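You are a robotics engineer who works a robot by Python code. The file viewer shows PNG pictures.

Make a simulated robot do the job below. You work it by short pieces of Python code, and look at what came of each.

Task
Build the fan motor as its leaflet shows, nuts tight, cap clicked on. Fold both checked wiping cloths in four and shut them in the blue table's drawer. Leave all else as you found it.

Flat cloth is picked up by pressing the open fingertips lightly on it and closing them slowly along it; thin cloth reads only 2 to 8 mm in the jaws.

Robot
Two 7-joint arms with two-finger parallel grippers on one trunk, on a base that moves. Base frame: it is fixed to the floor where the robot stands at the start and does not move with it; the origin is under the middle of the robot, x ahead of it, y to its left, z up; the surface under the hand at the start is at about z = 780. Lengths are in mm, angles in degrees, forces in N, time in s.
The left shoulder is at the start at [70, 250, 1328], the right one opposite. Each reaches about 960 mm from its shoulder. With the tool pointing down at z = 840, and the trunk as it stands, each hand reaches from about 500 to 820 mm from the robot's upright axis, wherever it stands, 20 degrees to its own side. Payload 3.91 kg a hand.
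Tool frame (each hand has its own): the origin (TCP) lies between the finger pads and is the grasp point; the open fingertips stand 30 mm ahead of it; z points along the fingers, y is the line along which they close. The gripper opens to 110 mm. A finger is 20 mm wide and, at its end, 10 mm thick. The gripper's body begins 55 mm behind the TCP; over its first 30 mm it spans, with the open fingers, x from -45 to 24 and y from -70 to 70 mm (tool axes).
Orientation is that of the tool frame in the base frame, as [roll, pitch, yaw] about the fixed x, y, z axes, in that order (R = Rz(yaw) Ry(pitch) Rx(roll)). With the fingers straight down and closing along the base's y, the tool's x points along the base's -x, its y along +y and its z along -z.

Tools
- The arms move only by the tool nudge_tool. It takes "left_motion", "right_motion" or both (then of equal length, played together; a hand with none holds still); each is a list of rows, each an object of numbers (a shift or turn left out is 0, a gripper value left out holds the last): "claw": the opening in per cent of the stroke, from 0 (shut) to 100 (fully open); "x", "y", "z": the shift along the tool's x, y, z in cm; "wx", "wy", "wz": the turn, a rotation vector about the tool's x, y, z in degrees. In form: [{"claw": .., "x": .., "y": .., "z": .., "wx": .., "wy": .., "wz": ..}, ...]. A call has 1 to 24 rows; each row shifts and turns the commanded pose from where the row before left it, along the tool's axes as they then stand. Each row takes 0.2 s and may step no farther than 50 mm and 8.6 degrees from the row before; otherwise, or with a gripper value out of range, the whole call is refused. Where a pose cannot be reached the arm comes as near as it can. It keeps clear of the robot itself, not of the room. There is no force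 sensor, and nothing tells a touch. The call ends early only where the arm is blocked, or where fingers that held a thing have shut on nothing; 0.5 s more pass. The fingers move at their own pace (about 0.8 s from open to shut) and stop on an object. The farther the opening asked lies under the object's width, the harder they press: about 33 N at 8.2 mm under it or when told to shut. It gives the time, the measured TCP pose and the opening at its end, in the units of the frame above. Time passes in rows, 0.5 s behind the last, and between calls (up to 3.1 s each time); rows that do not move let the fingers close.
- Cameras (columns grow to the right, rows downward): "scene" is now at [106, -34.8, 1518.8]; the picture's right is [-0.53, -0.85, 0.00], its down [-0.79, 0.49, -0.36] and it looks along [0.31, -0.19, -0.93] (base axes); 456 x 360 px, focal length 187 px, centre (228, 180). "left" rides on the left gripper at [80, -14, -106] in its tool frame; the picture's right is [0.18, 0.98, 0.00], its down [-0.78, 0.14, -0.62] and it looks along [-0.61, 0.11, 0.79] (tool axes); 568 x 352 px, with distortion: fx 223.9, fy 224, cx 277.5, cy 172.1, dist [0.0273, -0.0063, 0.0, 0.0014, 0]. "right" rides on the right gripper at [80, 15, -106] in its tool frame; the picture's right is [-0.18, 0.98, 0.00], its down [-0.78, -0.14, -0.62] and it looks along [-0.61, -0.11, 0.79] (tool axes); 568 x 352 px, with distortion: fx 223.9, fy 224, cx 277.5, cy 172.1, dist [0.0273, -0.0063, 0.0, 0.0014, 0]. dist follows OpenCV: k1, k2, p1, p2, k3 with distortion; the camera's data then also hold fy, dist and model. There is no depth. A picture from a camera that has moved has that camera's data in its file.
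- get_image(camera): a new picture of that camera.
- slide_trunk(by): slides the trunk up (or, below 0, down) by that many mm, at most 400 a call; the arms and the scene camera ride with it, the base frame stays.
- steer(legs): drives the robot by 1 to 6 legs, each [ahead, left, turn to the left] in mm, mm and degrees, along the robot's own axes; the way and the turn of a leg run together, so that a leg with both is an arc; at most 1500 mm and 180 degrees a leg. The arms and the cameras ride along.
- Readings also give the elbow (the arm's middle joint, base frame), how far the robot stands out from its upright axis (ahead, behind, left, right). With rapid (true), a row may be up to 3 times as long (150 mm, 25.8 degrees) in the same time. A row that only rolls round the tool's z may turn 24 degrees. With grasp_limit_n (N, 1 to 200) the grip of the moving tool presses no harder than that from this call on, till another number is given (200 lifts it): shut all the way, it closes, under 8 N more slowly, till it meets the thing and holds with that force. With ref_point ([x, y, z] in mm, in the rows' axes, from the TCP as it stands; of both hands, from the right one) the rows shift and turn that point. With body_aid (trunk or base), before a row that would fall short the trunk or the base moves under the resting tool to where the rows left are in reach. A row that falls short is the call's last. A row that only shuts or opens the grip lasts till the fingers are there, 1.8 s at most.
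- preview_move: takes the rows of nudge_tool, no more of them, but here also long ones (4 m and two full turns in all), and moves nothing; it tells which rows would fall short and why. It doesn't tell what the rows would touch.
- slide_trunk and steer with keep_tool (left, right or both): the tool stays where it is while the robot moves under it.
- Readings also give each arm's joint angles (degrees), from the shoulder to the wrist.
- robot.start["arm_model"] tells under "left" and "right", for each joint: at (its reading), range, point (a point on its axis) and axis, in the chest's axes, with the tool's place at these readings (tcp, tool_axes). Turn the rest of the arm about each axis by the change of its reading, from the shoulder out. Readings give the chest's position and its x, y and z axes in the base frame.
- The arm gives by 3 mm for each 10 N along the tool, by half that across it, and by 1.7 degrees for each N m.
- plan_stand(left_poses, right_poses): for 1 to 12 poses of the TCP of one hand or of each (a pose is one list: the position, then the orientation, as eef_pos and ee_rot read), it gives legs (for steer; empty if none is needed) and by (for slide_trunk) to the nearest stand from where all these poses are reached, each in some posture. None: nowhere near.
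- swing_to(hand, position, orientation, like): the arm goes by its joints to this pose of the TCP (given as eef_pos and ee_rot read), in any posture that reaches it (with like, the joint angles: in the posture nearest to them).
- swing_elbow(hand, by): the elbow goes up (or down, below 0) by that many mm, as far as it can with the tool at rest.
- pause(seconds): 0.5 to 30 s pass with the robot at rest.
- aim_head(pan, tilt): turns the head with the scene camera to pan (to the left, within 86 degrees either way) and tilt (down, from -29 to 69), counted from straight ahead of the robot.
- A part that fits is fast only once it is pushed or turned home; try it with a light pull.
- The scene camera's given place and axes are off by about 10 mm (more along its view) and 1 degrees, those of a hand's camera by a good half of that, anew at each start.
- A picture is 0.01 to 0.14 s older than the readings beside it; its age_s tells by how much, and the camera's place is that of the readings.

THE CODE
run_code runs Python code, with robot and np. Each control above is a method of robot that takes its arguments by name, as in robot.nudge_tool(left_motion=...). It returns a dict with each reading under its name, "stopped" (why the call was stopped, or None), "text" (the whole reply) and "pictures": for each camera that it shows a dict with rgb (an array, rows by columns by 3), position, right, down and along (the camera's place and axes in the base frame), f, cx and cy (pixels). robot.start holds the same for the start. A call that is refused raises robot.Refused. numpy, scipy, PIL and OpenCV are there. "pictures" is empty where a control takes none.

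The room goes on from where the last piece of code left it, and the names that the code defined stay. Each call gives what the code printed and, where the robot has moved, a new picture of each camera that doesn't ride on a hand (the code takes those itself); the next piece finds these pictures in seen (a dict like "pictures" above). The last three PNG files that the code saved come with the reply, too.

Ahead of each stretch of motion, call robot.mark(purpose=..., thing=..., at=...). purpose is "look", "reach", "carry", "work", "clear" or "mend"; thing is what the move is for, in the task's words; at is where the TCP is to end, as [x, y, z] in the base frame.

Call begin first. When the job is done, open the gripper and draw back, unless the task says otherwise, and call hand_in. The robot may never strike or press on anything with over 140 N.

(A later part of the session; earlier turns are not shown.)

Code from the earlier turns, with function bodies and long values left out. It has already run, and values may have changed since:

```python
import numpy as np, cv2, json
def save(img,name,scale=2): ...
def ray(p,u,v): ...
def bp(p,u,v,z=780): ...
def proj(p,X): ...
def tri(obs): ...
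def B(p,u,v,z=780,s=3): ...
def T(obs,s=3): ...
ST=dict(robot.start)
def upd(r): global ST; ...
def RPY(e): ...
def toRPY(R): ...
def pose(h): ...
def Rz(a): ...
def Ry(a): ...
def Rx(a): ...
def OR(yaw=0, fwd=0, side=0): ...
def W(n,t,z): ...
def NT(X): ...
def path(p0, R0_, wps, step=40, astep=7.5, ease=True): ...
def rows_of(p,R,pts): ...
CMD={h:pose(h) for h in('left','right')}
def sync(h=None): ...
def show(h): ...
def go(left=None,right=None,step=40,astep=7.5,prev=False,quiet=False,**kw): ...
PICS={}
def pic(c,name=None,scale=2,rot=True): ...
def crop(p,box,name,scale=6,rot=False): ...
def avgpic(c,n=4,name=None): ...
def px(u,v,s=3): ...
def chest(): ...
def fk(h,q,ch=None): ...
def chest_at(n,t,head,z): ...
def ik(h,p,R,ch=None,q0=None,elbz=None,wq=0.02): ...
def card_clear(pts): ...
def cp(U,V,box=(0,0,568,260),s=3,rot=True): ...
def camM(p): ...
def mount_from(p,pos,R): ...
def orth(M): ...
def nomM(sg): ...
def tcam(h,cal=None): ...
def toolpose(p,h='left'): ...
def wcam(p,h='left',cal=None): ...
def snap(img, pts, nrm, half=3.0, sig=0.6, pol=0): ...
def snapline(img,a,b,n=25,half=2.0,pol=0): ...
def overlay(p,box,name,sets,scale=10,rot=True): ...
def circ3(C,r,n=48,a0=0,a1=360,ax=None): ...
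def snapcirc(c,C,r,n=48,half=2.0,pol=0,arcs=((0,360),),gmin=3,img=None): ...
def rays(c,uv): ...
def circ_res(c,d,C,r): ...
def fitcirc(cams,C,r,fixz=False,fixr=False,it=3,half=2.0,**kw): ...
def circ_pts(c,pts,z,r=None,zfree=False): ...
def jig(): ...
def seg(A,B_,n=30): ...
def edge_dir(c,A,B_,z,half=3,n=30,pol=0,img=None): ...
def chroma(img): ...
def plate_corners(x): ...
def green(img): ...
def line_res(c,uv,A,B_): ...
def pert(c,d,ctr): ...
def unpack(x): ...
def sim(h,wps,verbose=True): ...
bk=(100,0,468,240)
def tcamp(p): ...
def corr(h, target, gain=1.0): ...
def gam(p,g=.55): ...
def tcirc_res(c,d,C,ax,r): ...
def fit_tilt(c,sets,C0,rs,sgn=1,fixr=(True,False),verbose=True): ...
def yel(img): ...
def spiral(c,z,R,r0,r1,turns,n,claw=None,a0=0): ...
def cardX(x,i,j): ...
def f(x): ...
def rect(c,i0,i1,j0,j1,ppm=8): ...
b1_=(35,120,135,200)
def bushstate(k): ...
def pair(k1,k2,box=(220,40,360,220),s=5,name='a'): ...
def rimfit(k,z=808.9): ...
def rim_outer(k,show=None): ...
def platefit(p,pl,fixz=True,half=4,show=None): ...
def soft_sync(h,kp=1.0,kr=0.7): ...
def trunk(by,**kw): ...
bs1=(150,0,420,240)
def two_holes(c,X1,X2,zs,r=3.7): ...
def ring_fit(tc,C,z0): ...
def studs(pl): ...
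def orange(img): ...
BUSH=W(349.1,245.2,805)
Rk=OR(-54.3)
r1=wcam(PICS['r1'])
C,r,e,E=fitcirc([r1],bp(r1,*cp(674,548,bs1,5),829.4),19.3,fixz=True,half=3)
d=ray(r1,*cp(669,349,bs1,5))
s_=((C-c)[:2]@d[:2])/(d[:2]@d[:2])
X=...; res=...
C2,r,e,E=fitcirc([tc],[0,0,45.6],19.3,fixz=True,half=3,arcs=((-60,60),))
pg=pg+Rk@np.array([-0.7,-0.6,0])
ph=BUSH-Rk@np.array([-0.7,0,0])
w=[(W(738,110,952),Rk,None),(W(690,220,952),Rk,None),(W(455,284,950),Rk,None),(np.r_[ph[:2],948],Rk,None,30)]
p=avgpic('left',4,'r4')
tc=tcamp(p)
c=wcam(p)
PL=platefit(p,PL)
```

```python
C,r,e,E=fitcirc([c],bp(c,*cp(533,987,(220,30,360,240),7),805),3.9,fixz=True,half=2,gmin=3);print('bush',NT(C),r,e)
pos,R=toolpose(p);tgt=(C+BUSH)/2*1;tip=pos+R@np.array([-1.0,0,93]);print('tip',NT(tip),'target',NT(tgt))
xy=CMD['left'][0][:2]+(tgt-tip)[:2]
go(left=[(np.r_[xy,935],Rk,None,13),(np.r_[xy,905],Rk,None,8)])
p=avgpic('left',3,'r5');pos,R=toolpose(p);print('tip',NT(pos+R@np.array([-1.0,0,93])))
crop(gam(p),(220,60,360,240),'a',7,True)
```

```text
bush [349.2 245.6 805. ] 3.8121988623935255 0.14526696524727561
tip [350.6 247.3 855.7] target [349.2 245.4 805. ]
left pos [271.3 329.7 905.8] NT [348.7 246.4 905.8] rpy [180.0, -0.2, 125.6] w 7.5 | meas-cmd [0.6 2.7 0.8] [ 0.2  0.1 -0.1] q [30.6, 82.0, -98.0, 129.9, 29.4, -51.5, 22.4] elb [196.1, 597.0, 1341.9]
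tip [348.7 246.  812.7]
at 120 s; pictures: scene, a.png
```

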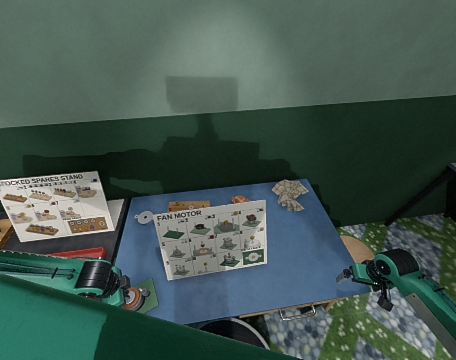

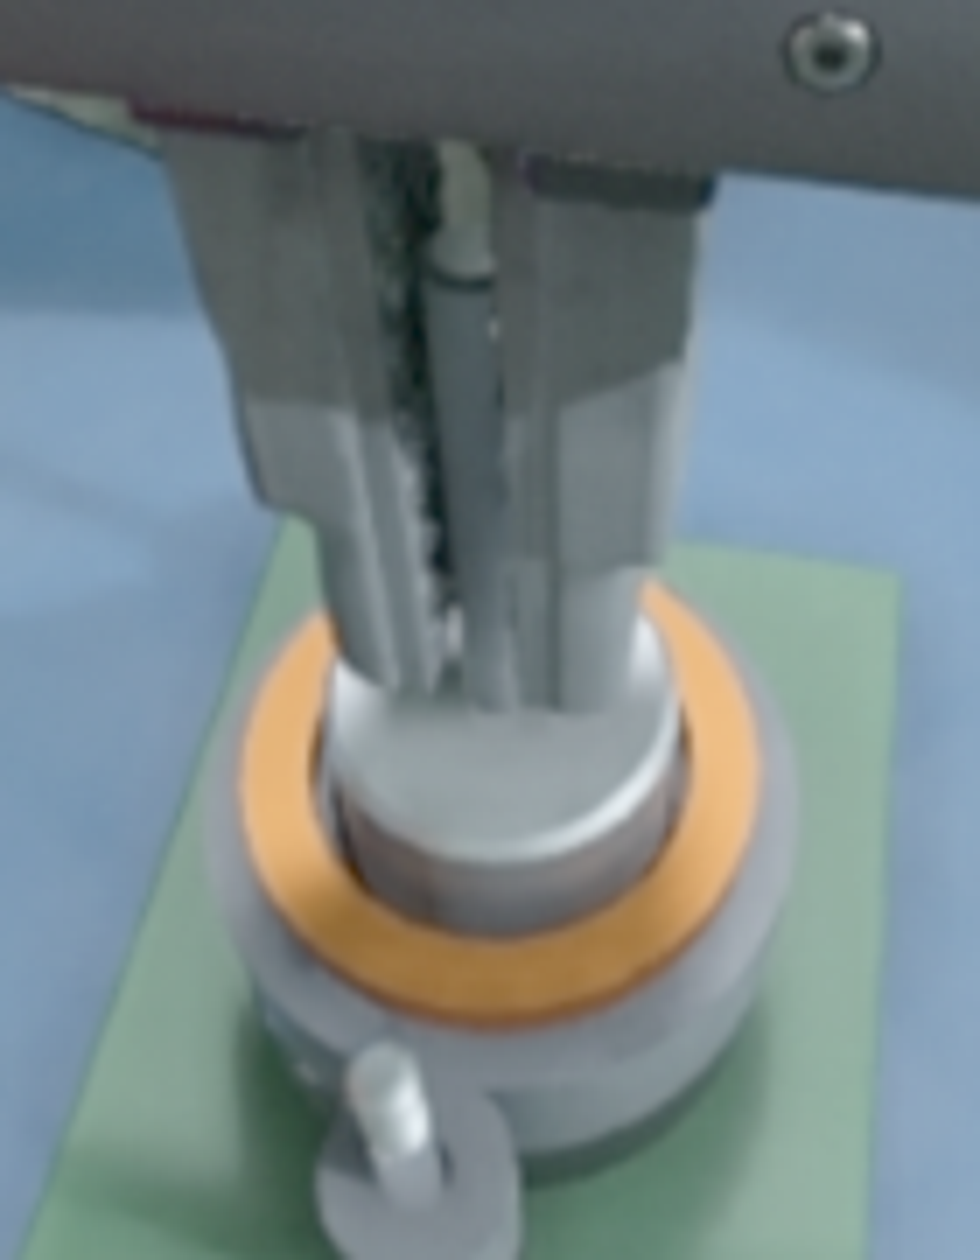

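```python
xy=xy+W(0.5,-0.6,0)[:2]
go(left=[(np.r_[xy,893],Rk,None,2.5)])
ez=(pose('left')[0]-CMD['left'][0])[2]
if ez<1.6:
    go(left=[(np.r_[xy,882],Rk,None,3)])
p=avgpic('left',3,'r6');crop(gam(p),(220,60,360,240),'a',7,True)
```

```text
left pos [271.3 329.5 893.5] NT [348.6 246.2 893.5] rpy [-179.8, -0.4, 125.5] w 7.5 | meas-cmd [-0.1  2.9  0.5] [ 0.2  0.4 -0.2] q [30.0, 80.5, -98.1, 128.1, 29.1, -51.1, 22.6] elb [200.1, 594.9, 1332.0]
left pos [271.4 329.9 887.5] NT [348.8 246.6 887.5] rpy [179.8, -0.4, 125.5] w 7.5 | meas-cmd [0.  3.3 5.5] [ 0.4  0.1 -0.2] q [29.5, 79.8, -98.2, 127.1, 28.3, -50.8, 23.1] elb [202.0, 593.0, 1328.1]
at 123 s; pictures: scene, a.png
```

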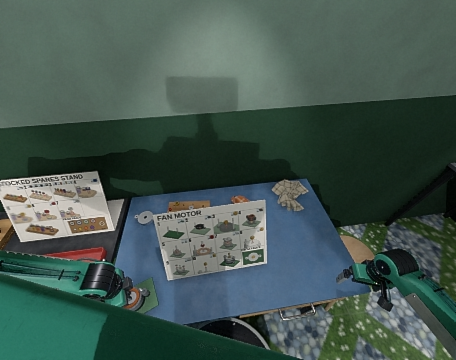

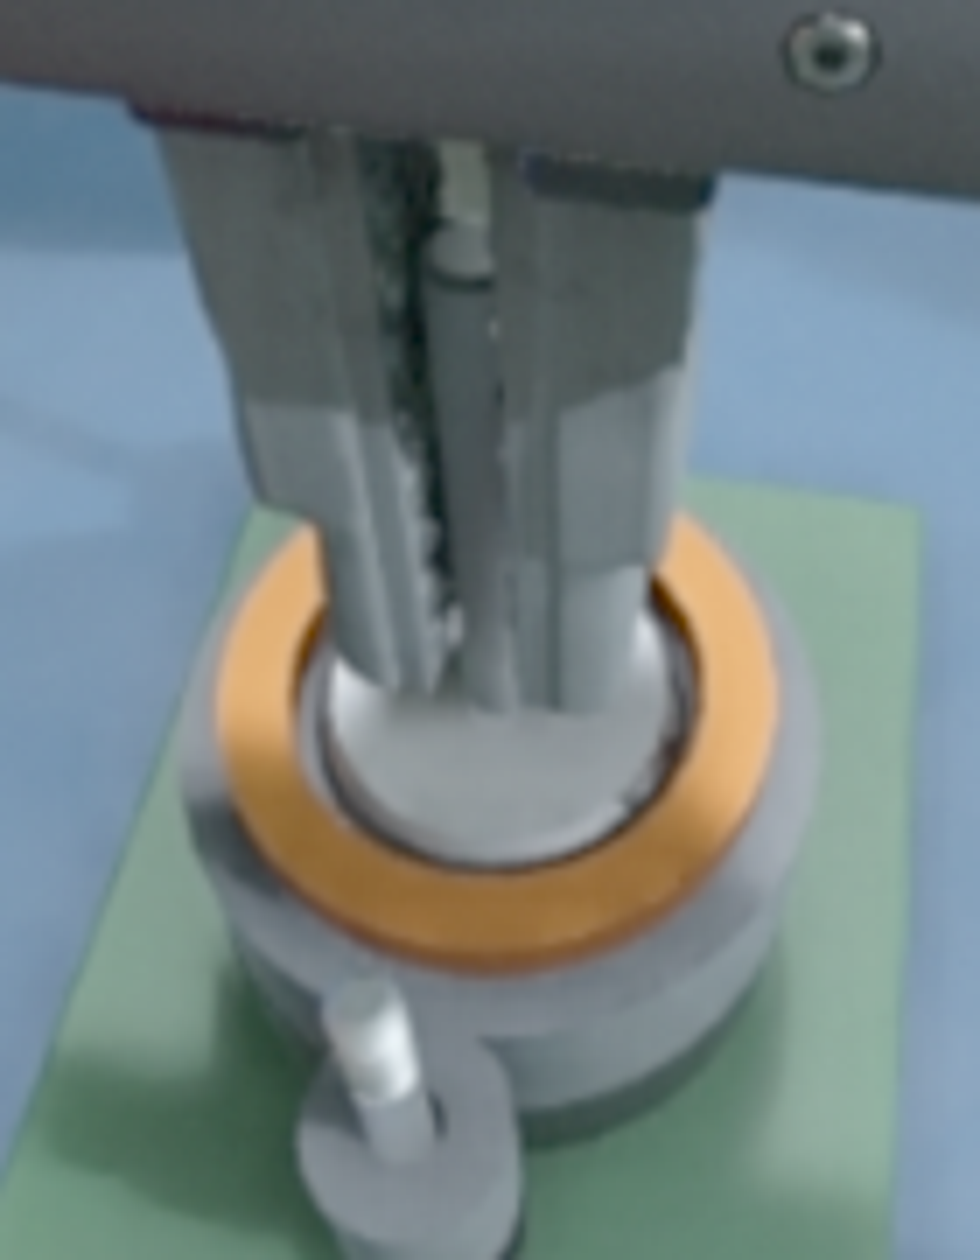

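```python
robot.mark(purpose='work',thing='rotor (seat it)',at=list(np.r_[BUSH[:2],885]))
go(left=[(np.r_[xy,883],OR(-54.3-32),None)],astep=8)
p=avgpic('left',3,'r7')
c1,c2=wcam(PICS['r6']),wcam(PICS['r7'])
def rotor_z(p):
    c=wcam(p);pos,R=toolpose(p);yaw=np.degrees(np.arctan2(R[1,0],R[0,0]))
    cc=dict(c,rgb=orange(c['rgb']))
    C,r,e,E=fitcirc([cc],W(350,245.7,843.3),22.6,fixz=True,half=3,arcs=((yaw-85,yaw+85),),n=90);print('coil inner',NT(C),r,e)
    return C
C=rotor_z(PICS['r7'])
overlay(gam(p),(230,90,350,200),'a',[proj(c2,circ3(np.r_[C[:2],z],18.5,90)) for z in(838.5,841.5)],10)
```

```text
left pos [271.7 328.9 887.3] NT [348.9 245.5 887.3] rpy [179.7, -0.3, 93.6] w 7.5 | meas-cmd [0.3 2.3 4.3] [ 0.3 -0.3 -0.1] q [31.6, 79.7, -100.6, 127.2, 27.5, -50.4, -7.8] elb [205.0, 593.1, 1329.0]
coil inner [348.6 246.4 843.3] 21.60478984123496 0.2260270327106062
at 124 s; pictures: scene, a.png
```

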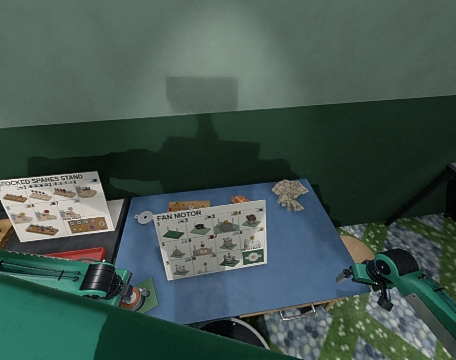

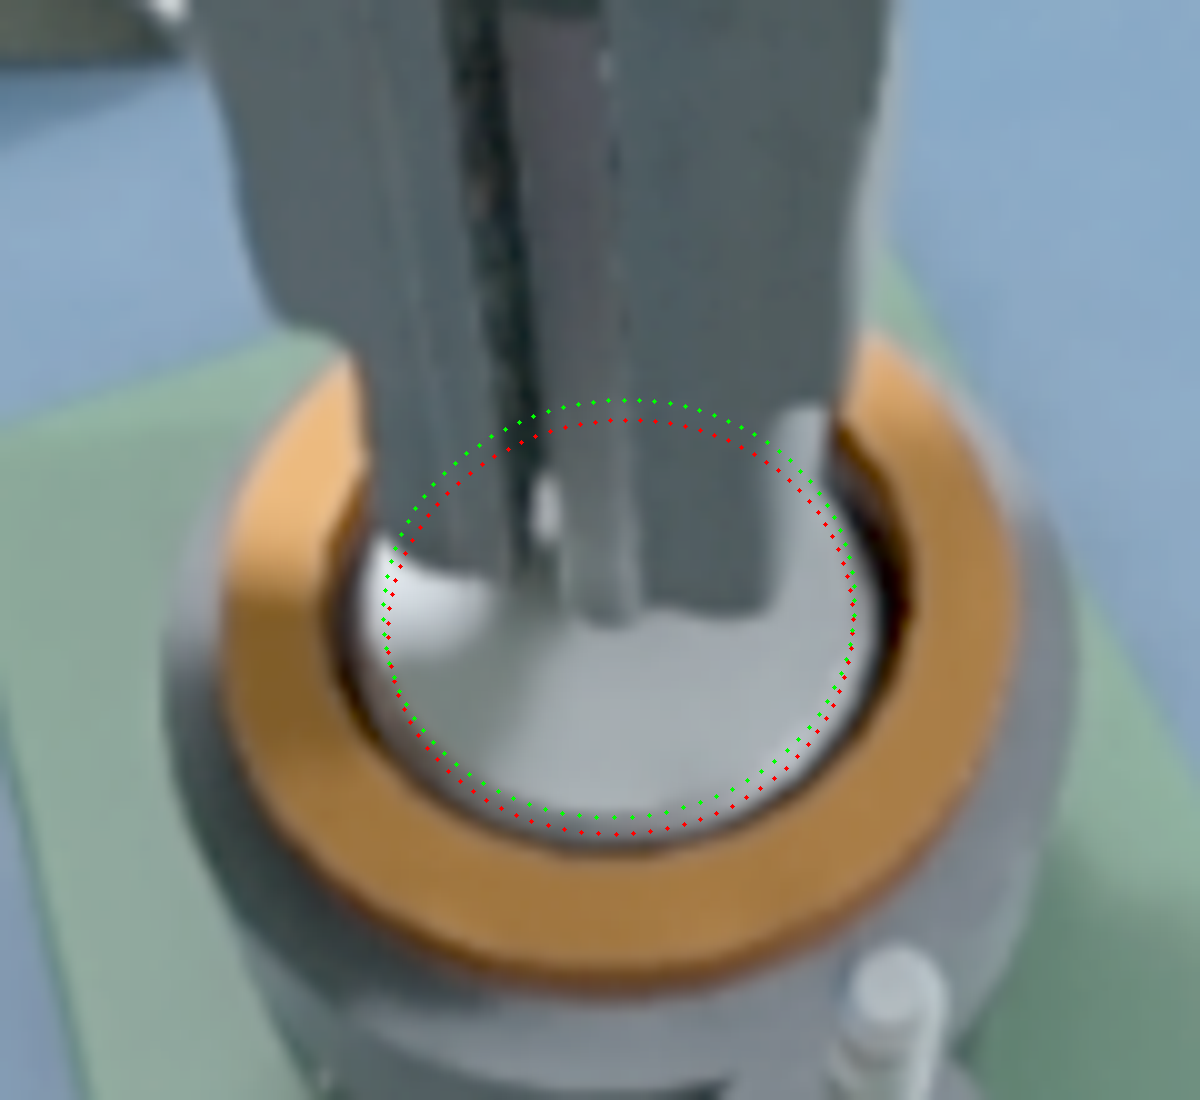

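```python
robot.mark(purpose='clear',thing='rotor',at=list(np.r_[BUSH[:2],950]))
Rq=OR(-54.3-32)
go(left=[(np.r_[xy,886.5],Rq,20),(np.r_[xy,887],Rq,44),(np.r_[xy,887],Rq,44)])
p=avgpic('left',4,'r8')
go(left=[(np.r_[xy,950],Rq,44,25)])
p=avgpic('left',4,'r9')
pair('r8','r9',(230,60,350,230),6)
```

```text
left pos [271.7 328.5 888. ] NT [348.8 245.2 888. ] rpy [-179.9, -0.3, 93.6] w 44.0 | meas-cmd [0.3 1.9 1. ] [ 0.3  0.1 -0.1] q [31.7, 79.7, -100.6, 127.3, 28.1, -50.6, -8.2] elb [205.0, 593.1, 1329.0]
left pos [271.2 329.1 950.9] NT [348.4 245.9 950.9] rpy [-179.9, -0.3, 93.7] w 44.0 | meas-cmd [-0.2  2.5  0.9] [0.3 0.1 0. ] q [34.1, 87.0, -97.9, 136.2, 33.1, -54.2, -11.9] elb [180.9, 603.0, 1372.9]
at 126 s; pictures: scene, a.png
```

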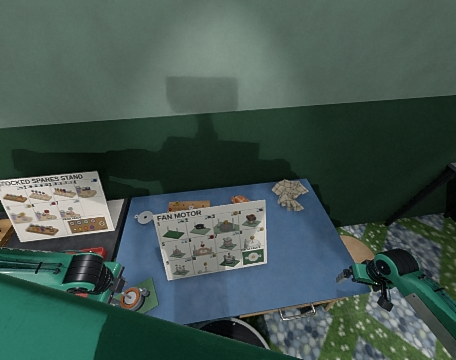

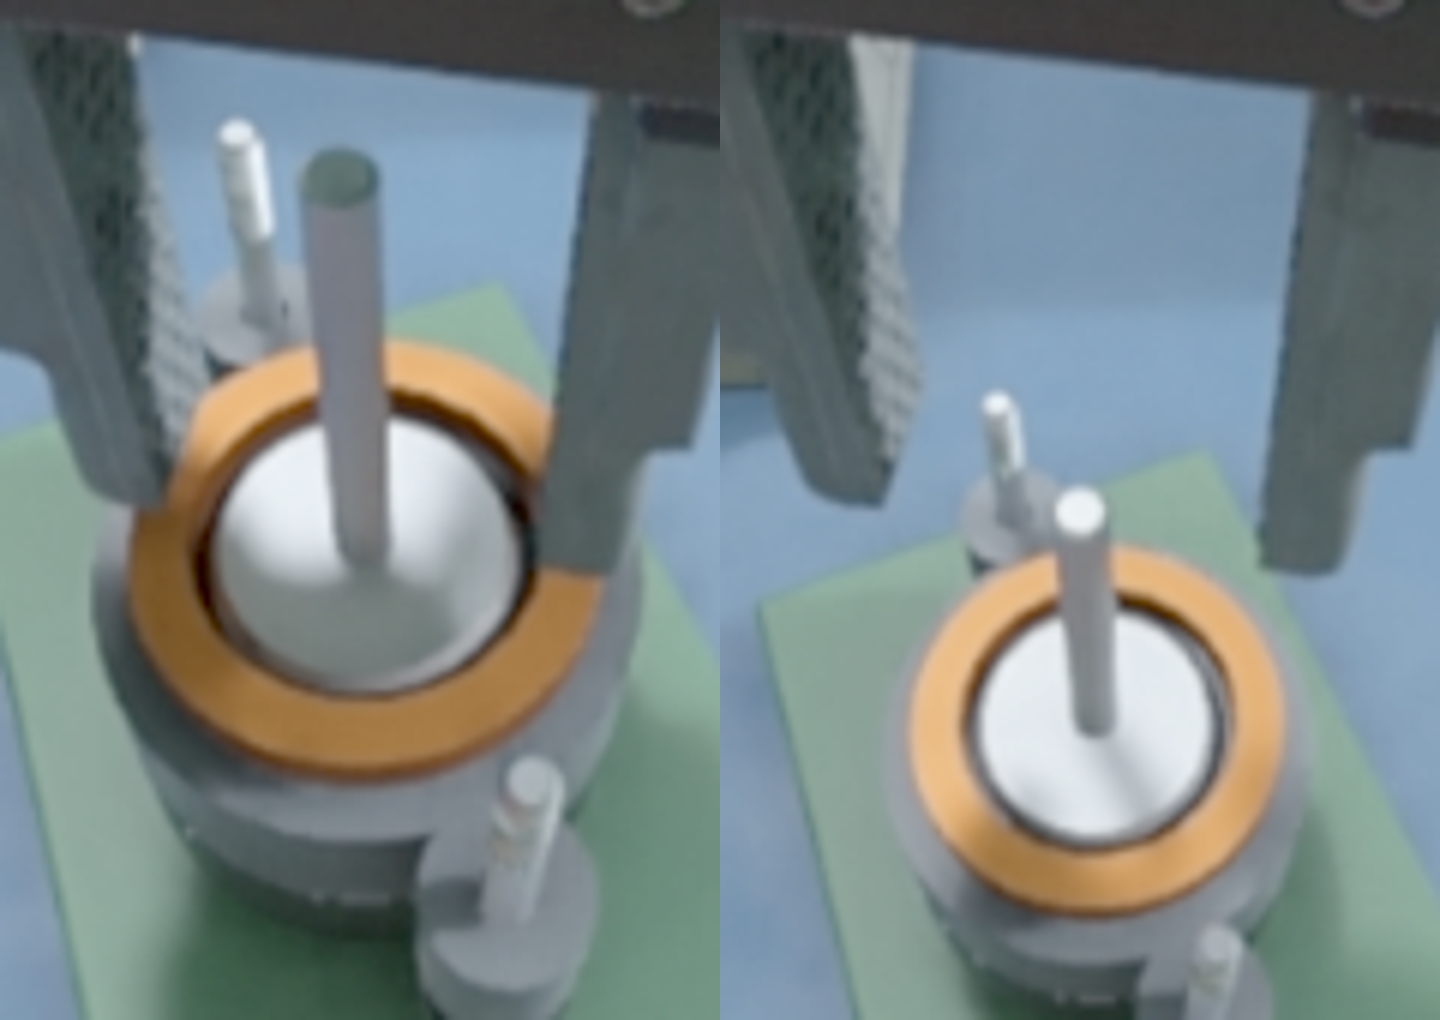

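```python
c1,c2=wcam(PICS['r8']),wcam(PICS['r9']);bp_=(230,60,350,230)
def cpL(U,V): return cp(U,V,bp_,6)
def cpR(U,V): return cp(U-720,V,bp_,6)
X,res=tri([(c1,*cpL(341,177)),(c2,*cpR(1081,510))]);print('tip',NT(X),res);TIP=X
X,res=tri([(c1,*cpL(236,132)),(c2,*cpR(995,404))]);print('studB',NT(X),res)
X,res=tri([(c1,*cpL(530,778)),(c2,*cpR(1216,944))]);print('studA',NT(X),res)
yw=-86.3
C,r,e,E=fitcirc([c1,c2],W(349.3,245.5,840),19,half=3,pol=-1,arcs=((yw+15,yw+100),(yw-100,yw-20),(yw+150,yw+210)),n=90);print('rotor top',NT(C),r,e);Er=E
C2,r2,e,E=fitcirc([c1,c2],W(349.6,245.7,843.3),22.6,half=2,pol=1,n=90,arcs=((yw+15,yw+60),(yw-60,yw-20),(yw+120,yw+240)));print('coil inner',NT(C2),r2,e)
overlay(PICS['r8'],(240,95,340,185),'a',[Er[0],E[0]],12)
```

```text
tip [348.9 243.7 906.9] [array([ 0.3, -0. ]), array([-0.2,  0. ])]
studB [364.6 204.6 875.5] [array([ 0.3, -0. ]), array([-0.2,  0. ])]
studA [332.7 290.1 876.1] [array([0.2, 0.1]), array([-0.1, -0. ])]
rotor top [349.3 245.1 840. ] 19.308459010019455 0.22560848976354106
coil inner [348.7 245.8 843.6] 23.12190413628827 0.22648694304618114
at 126 s; pictures: a.png
```

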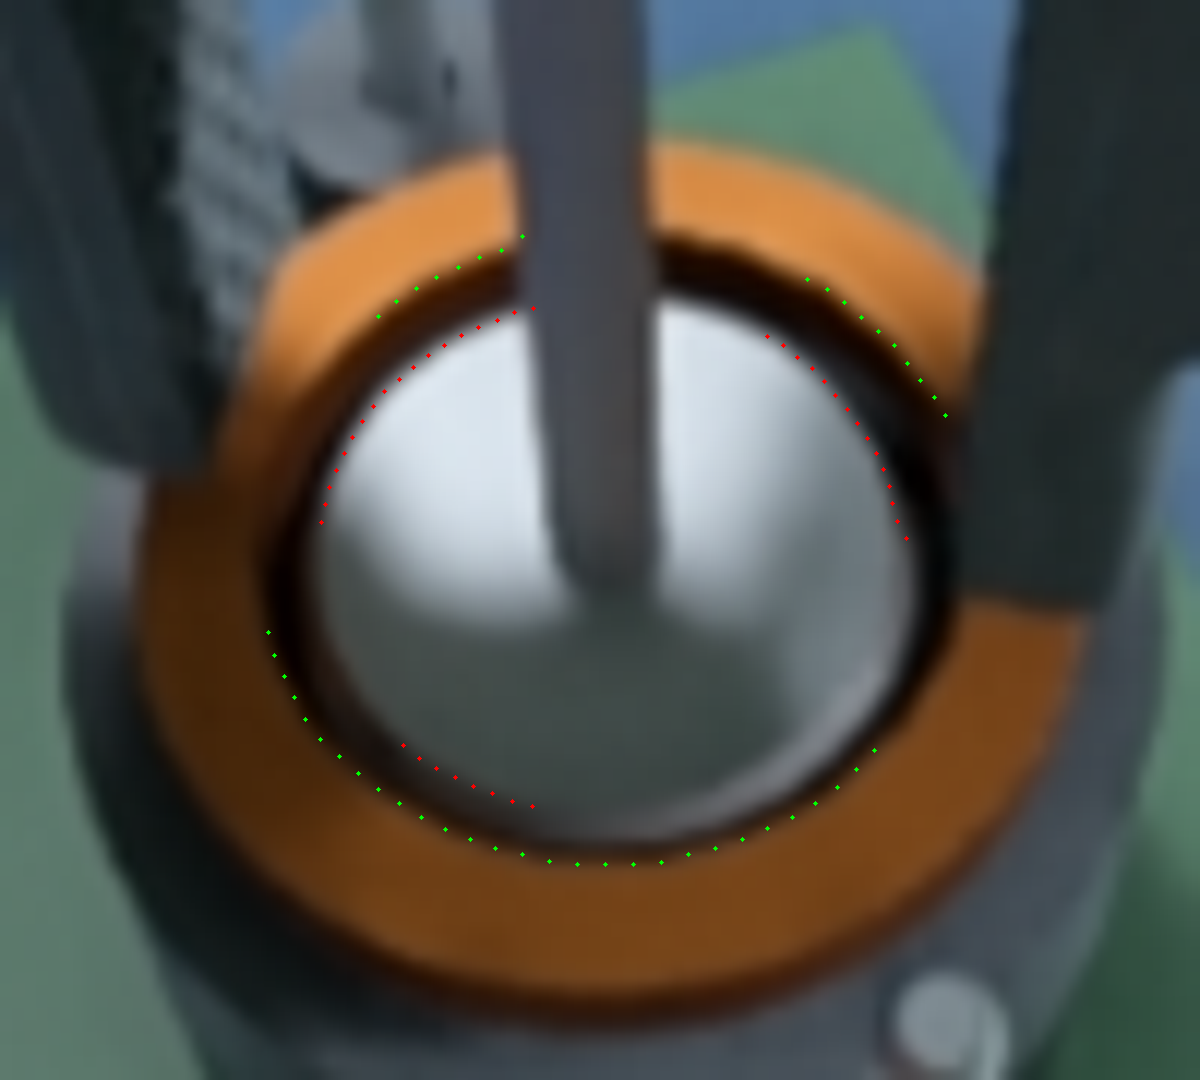

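```python
soft_sync('left',1,.6)
robot.mark(purpose='reach',thing='red spacer',at=list(W(746,142.7,831)))
Rk=OR(-62)
w=[(W(540,258,948),OR(-75),32),(W(690,225,925),Rk,28),(W(742,150,880),Rk,28,30)]
sim('left',w)
go(left=w,step=45)
p=avgpic('left',3,'d1');d1=wcam(p)
def red(img):
    im=img.astype(float);o=(im[...,0]-im[...,1])/(im.sum(-1)+20)*500;return np.stack([o,o,o],-1)
k1=wcam(PICS['k1'])
C,r,e,E=fitcirc([d1],W(746,142.7,806.5),4.4,fixz=True,half=4,gmin=1.5);print(NT(C),r,e)
overlay(gam(p),(230,60,350,200),'a',[E[0],proj(d1,circ3(C,8)),proj(d1,circ3(C-[0,0,9.2],8))],8)
```

```text
end q [ 54.  48. -83.  69.  74. -63. -34.] err 0.0 elbow [ 489.9  358.2 1244.3] min card clearance 133
left pos [677.  338.6 879.7] NT [742.4 148.  879.7] rpy [-180.0, 0.1, 117.8] w 28.0 | meas-cmd [ 0.9 -1.9 -0.3] [-0.1 -0.  -0.2] q [54.2, 48.8, -83.8, 69.3, 74.6, -62.1, -34.2] elb [377.0, 475.0, 1248.0]
[744.5 144.1 806.5] 3.9415725621424955 0.1901575666144289
at 129 s; pictures: scene, a.png
```

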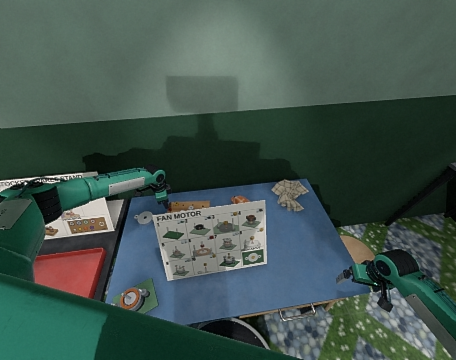

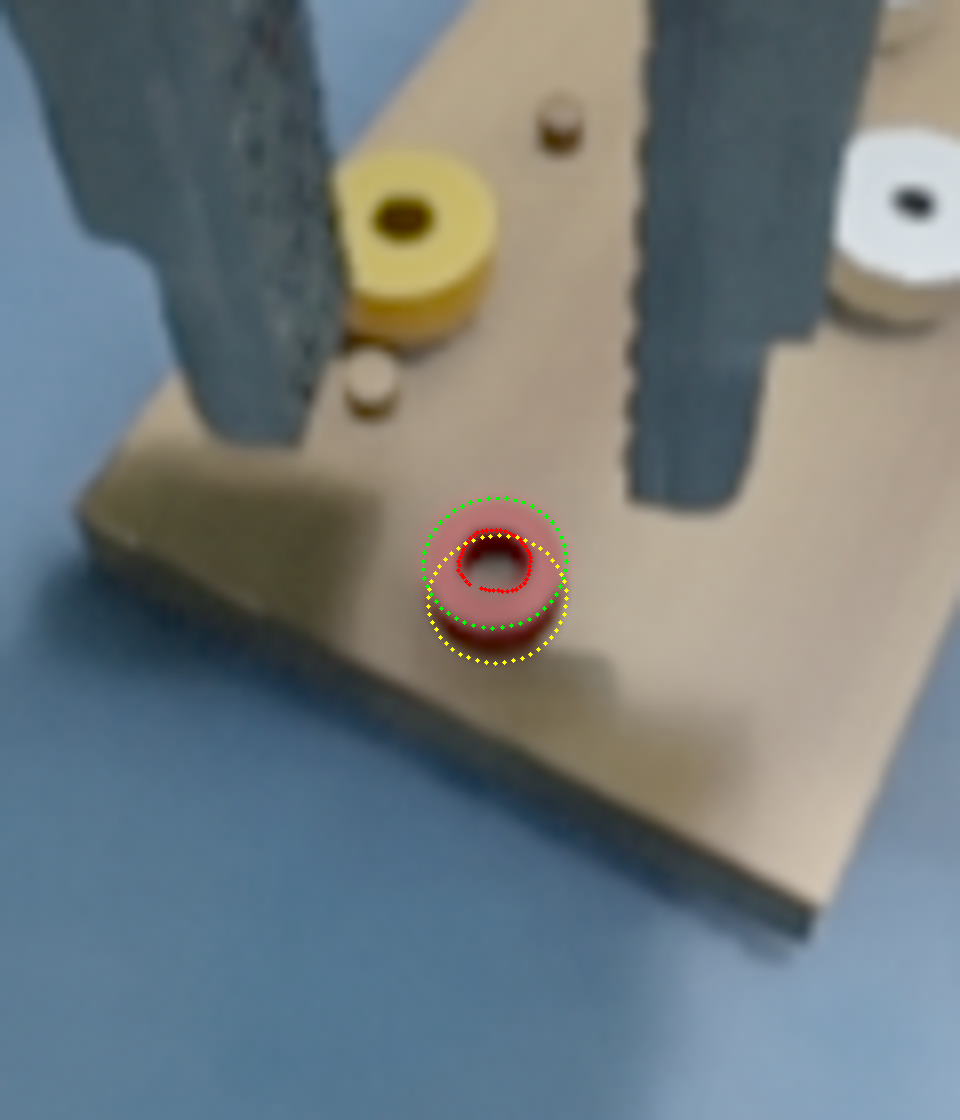

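```python
C,r,e,E=fitcirc([d1],W(744.5,144.1,806.5),8,fixz=True,half=2,gmin=2,arcs=((-62-100,-62+100),));print(NT(C),r,e)
X,res=tri([(d1,*proj(d1,C)[0]),(wcam(PICS['over1']),*cp(806,434)),(k1,*cp(605,757,(250,60,370,200),9))]);print(NT(X),res)
for n,uv,uv2,uv3 in(('r1',(78,510),(799,371),(461,636)),('r2',(822,908),(777,510),(860,510))):
    X_,res=tri([(d1,*cp(*uv,(230,60,350,200),8)),(wcam(PICS['over1']),*cp(*uv2)),(k1,*cp(*uv3,bk,4))]);print(n,NT(X_),res)
soft_sync('left',1,.3)
pg=np.r_[C[:2],830.5]
go(left=[(np.r_[C[:2],850],Rk,26,20),(pg,Rk,24,7)])
p=avgpic('left',3,'d2');tc=tcamp(p);d2=wcam(p)
C2,r,e,E=fitcirc([d1,d2],C,8,half=2.5,gmin=2,arcs=((-62-100,-62+100),));pos,R=toolpose(p);print(NT(C2),r,e,R.T@(C2-pos))
overlay(gam(p),(250,110,330,190),'a',[E[1],proj(d2,circ3(C2,8)),proj(d2,circ3(C2-[0,0,9.2],8))],12)
```

```text
[744.5 144.4 806.5] 7.998172800937134 0.25228084787240396
[745.  143.3 805.3] [array([0.1, 0.7]), array([ 0.4, -0.5]), array([0.8, 0. ])]
r1 [797.5 152.1 794.4] [array([ 0.8, -0.1]), array([ 0.3, -0.8]), array([1.4, 1. ])]
r2 [699.1 160.5 792.9] [array([-0.3,  1.3]), array([ 0.7, -0.6]), array([ 0.9, -0.2])]
left pos [679.5 336.1 830.5] NT [744.1 144.9 830.5] rpy [-179.8, 0.0, 117.8] w 24.0 | meas-cmd [-0.5  0.4  0. ] [-0.1  0.2 -0.2] q [51.9, 43.9, -85.1, 60.7, 75.7, -57.9, -37.5] elb [386.9, 449.0, 1223.0]
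[744.4 144.6 807.1] 7.895530938412559 0.2358112871819208 [-0.11973095  0.35164879 23.1728238 ]
at 131 s; pictures: scene, a.png
```

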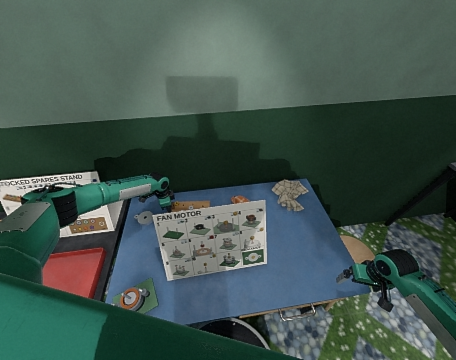

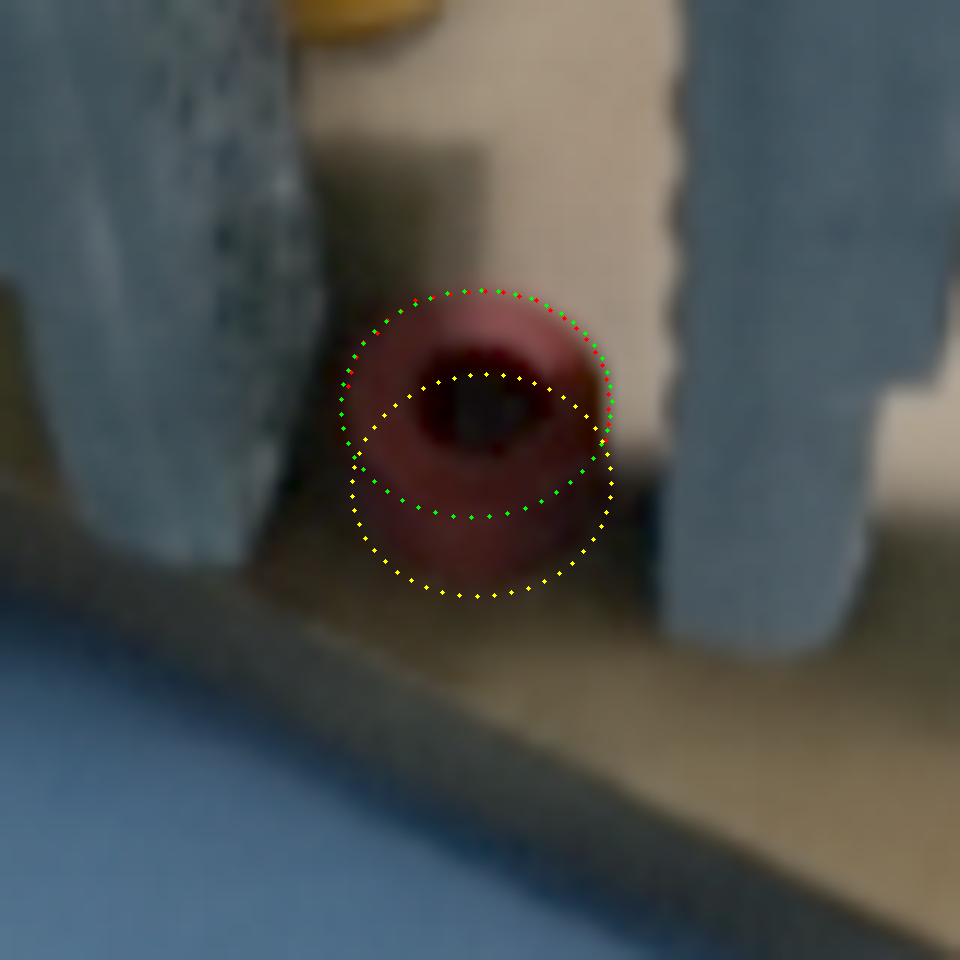

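```python
go(left=[(pg,Rk,20),(pg,Rk,16),(pg,Rk,0)])
robot.mark(purpose='carry',thing='red spacer',at=list(np.r_[TIP[:2],876]))
Rj=OR(-86.3)
w=[(pg+[0,0,14],Rk,None,14),(W(725,185,890),OR(-66),None),(W(680,228,930),OR(-70),None),(W(500,262,952),OR(-80),None),(np.r_[TIP[:2],953],Rj,None,38)]
go(left=w,step=45)
p=avgpic('left',4,'d3');tc=tcamp(p);c=wcam(p)
C2,r,e,E=fitcirc([tc],[0,0.1,23.3],4.4,fixz=True,half=2,gmin=1.5);print(C2,r,e)
overlay(gam(p),(250,100,330,190),'a',[E[0],proj(tc,circ3(C2,8)),proj(tc,circ3(C2+[0,0,9.2],8)),proj(c,circ3(TIP,3.3))],12)
```

```text
left pos [679.5 336.4 830.5] NT [744.2 145.2 830.5] rpy [-179.9, 0.0, 117.8] w 14.8 | meas-cmd [-0.5  0.7  0. ] [-0.   0.1 -0.2] q [51.9, 44.0, -85.1, 60.8, 75.5, -57.8, -37.4] elb [386.9, 450.0, 1222.9]
left pos [271.5 328.1 953.5] NT [348.5 244.8 953.5] rpy [-179.8, 0.0, 93.5] w 14.8 | meas-cmd [-0.8  1.   0.5] [-0.   0.2 -0.2] q [32.2, 87.3, -95.6, 136.5, 33.6, -54.2, -12.5] elb [179.9, 604.0, 1375.0]
[ 8.87571222e-04 -4.23756248e-01  2.33000000e+01] 4.064577453390031 0.21504339380596438
at 136 s; pictures: scene, a.png
```

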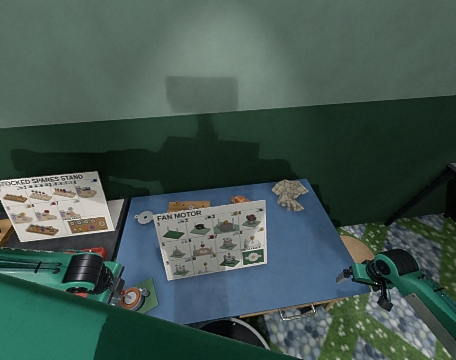

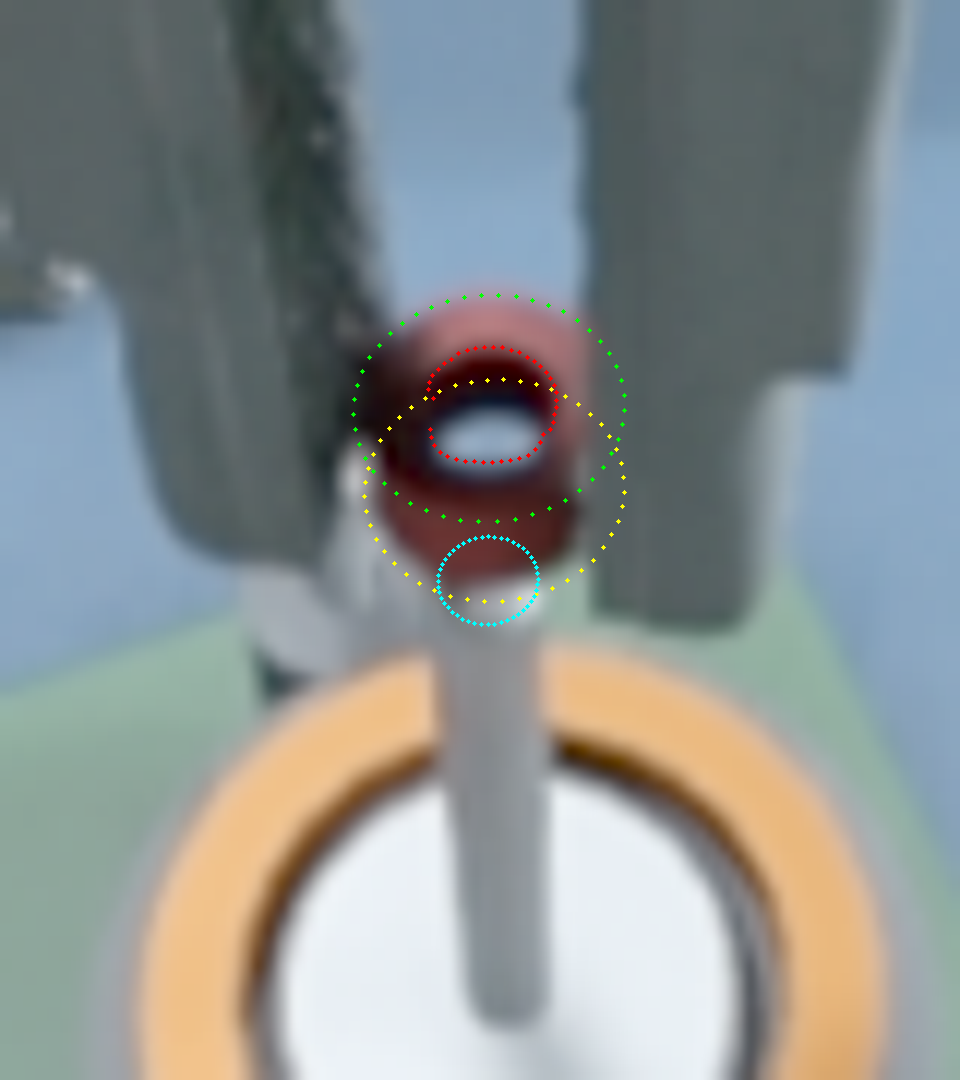

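```python
pos,R=toolpose(p);hole=pos+R@np.array([0,-0.1,31.3]);print(NT(hole),NT(TIP))
xy=CMD['left'][0][:2]+(TIP-hole)[:2]
go(left=[(np.r_[xy,942],Rj,None,6),(np.r_[xy,942],Rj,None),(np.r_[xy,933],Rj,None,2.3)])
p=avgpic('left',3,'d4');crop(gam(p),(250,100,330,190),'a',12,True)
```

```text
[348.4 245.  922.1] [348.9 243.7 906.9]
left pos [272.9 325.8 938.1] NT [349.2 242.2 938.1] rpy [-179.9, -0.1, 93.5] w 14.0 | meas-cmd [-0.3 -0.1  5.1] [ 0.1  0.1 -0.2] q [31.3, 85.1, -95.8, 134.3, 32.3, -53.7, -11.5] elb [187.0, 600.9, 1361.0]
at 137 s; pictures: scene, a.png
```

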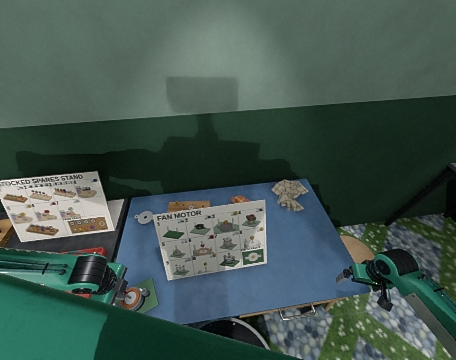

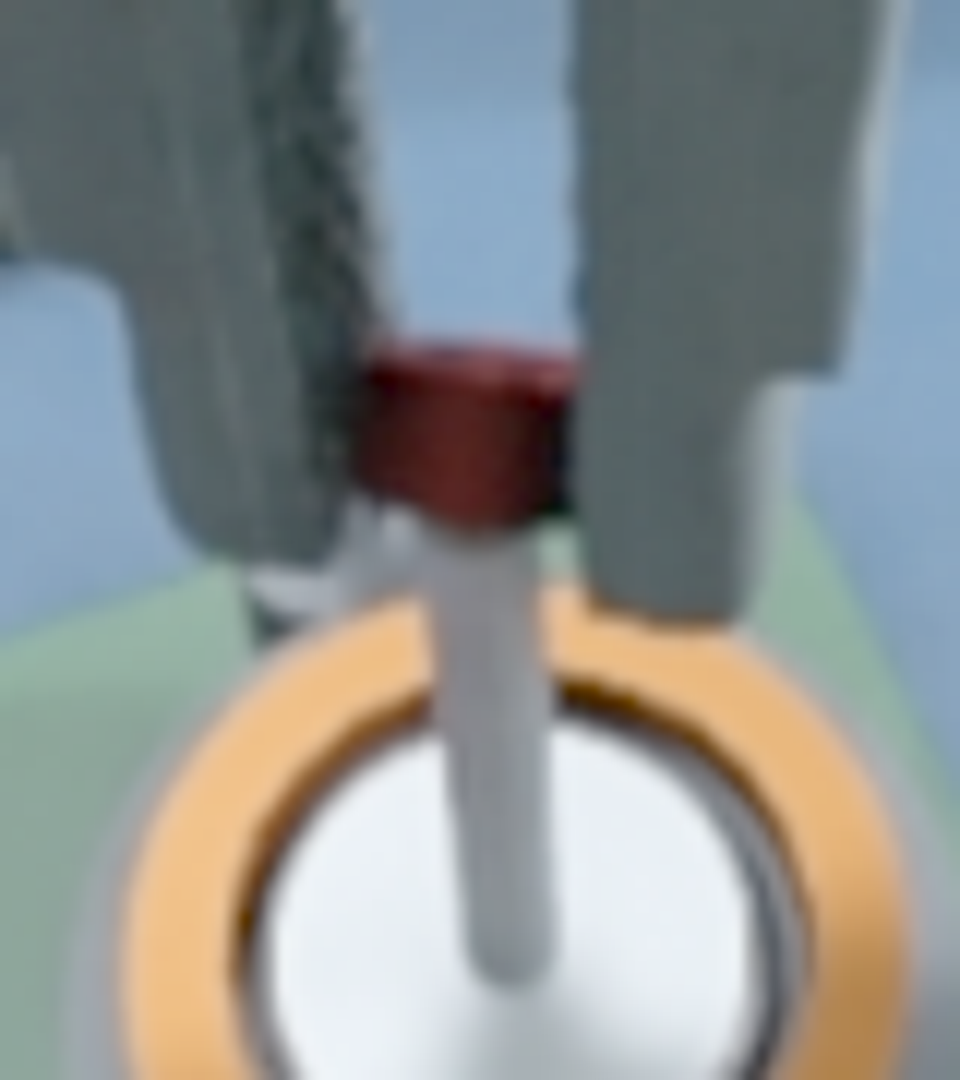

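```python
robot.mark(purpose='mend',thing='red spacer (stand it upright)',at=list(W(475,285,812)))
go(left=[(np.r_[xy,947],Rj,None,5)])
p=avgpic('left',3,'d5')
Rt=OR(-86.3,20)
sp=W(478,285,0)
go(left=[(W(430,268,947),OR(-86.3,8),None),(np.r_[sp[:2],900],Rt,None),(np.r_[sp[:2],825],Rt,None,28)])
p=avgpic('left',3,'d6');pair('d5','d6',(250,100,330,190),9)
```

```text
left pos [272.9 327.1 947.3] NT [349.5 243.5 947.3] rpy [-179.9, -0.1, 93.5] w 14.0 | meas-cmd [-0.3  1.2  0.3] [ 0.1  0.1 -0.2] q [31.6, 86.3, -95.3, 135.6, 33.2, -54.1, -12.1] elb [182.9, 602.9, 1368.9]
left pos [385.5 402.4 824.9] NT [478.  286.4 824.9] rpy [-180.0, 20.0, 93.8] w 14.0 | meas-cmd [-0.4  1.4 -0.1] [-0.   0.   0.1] q [35.4, 76.9, -96.9, 96.6, 96.4, -23.4, -76.8] elb [221.0, 587.0, 1317.9]
at 141 s; pictures: scene, a.png
```

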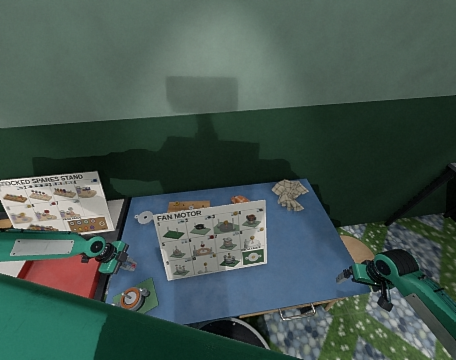

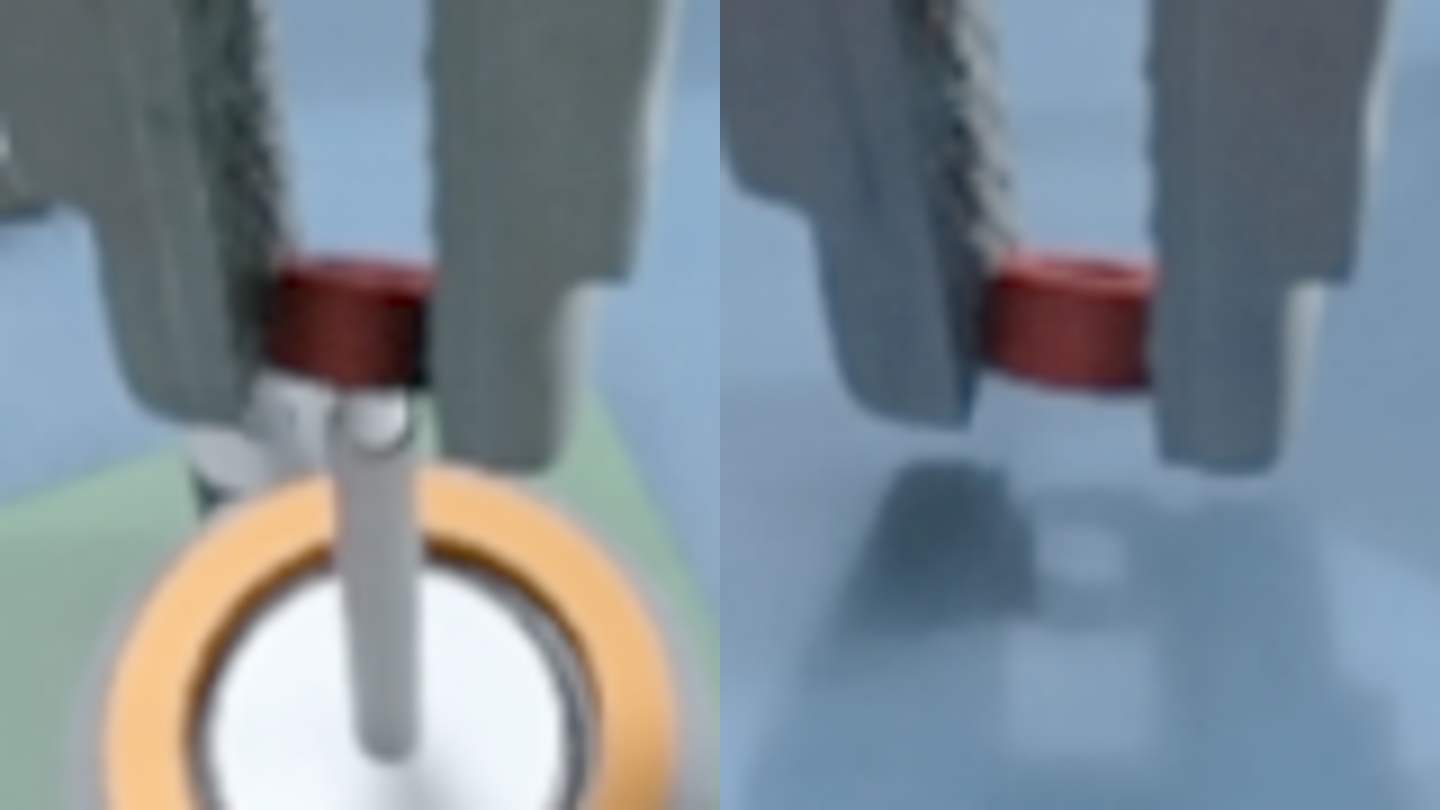

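```python
go(left=[(np.r_[sp[:2],813.3],Rt,None,4),(np.r_[sp[:2],813.3],Rt,21),(np.r_[sp[:2],813.3],Rt,24),(np.r_[sp[:2],813.3],Rt,24)])
p=avgpic('left',3,'d7')
tipc=np.r_[sp[:2],813.3]+Rt@np.array([3,0,28])
go(left=[(np.r_[tipc[:2],820],Rj,26)])
p=avgpic('left',4,'d8');pair('d7','d8',(250,100,330,190),9)
```

```text
left pos [385.6 402.3 813.8] NT [478.1 286.3 813.8] rpy [-179.8, 20.1, 93.8] w 24.0 | meas-cmd [-0.3  1.3  0.5] [-0.1  0.2  0. ] q [34.5, 75.5, -96.7, 94.8, 97.7, -22.9, -78.4] elb [225.0, 583.1, 1309.0]
left pos [386.5 395.6 820. ] NT [477.2 279.6 820. ] rpy [179.9, 0.0, 93.6] w 27.0 | meas-cmd [0.2 1.3 0. ] [ 0.  -0.1 -0.1] q [37.9, 73.1, -98.1, 103.4, 50.1, -40.6, -31.0] elb [239.0, 577.0, 1299.9]
at 143 s; pictures: scene, a.png
```

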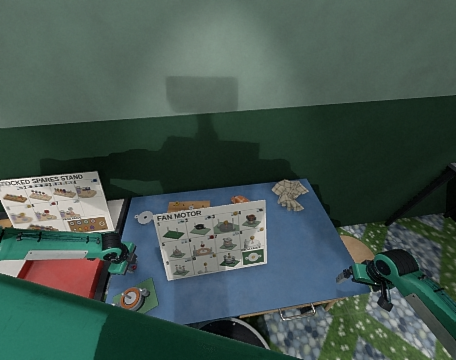

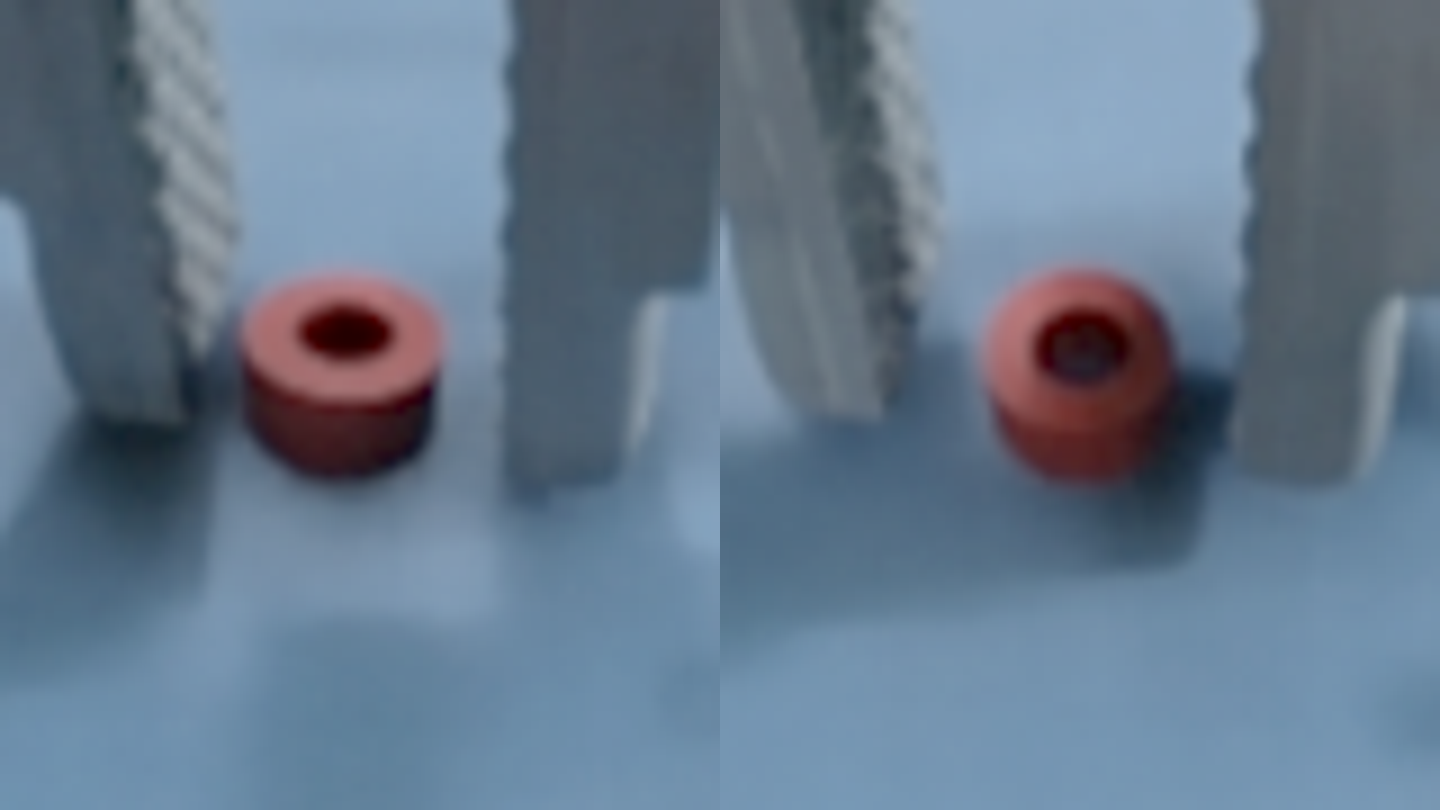

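```python
c1,c2=wcam(PICS['d7']),wcam(PICS['d8']);bd=(250,100,330,190)
X,res=tri([(c1,*cp(345,331,bd,9)),(c2,*cp(1081-720,346,bd,9))]);print(NT(X),res)
C,r,e,E=fitcirc([c1,c2],X,4.3,half=1.5,gmin=2,pol=1);print('hole',NT(C),r,e)
C2,r2,e,E2=fitcirc([dict(c,rgb=red(c['rgb'])) for c in(c1,c2)],C,8,half=1.5,gmin=2,arcs=((-86-100,-86+100),));print('outer',NT(C2),r2,e)
overlay(PICS['d7'],(265,125,315,170),'a',[E[0],E2[0],proj(c1,circ3(C-[0,0,9],8))],20)
pos,R=toolpose(PICS['d8']);xy=CMD['left'][0][:2]+(C-pos)[:2]
go(left=[(np.r_[xy,811],Rj,22,3)])
p=avgpic('left',3,'d9')
```

```text
[477.4 279.  788.8] [array([-0.1, -0. ]), array([0.1, 0. ])]
hole [477.4 278.9 788.6] 3.917750236489445 0.1201271574635036
outer [477.6 279.8 789.2] 7.724866887994614 0.31095013798569343
left pos [386.9 394.9 811.6] NT [477.4 278.8 811.6] rpy [180.0, 0.0, 93.6] w 22.0 | meas-cmd [-0.1  1.4  0.6] [ 0.  -0.  -0.1] q [37.4, 72.1, -98.1, 102.0, 50.1, -40.0, -31.0] elb [242.0, 574.3, 1294.1]
at 144 s; pictures: scene, a.png
```

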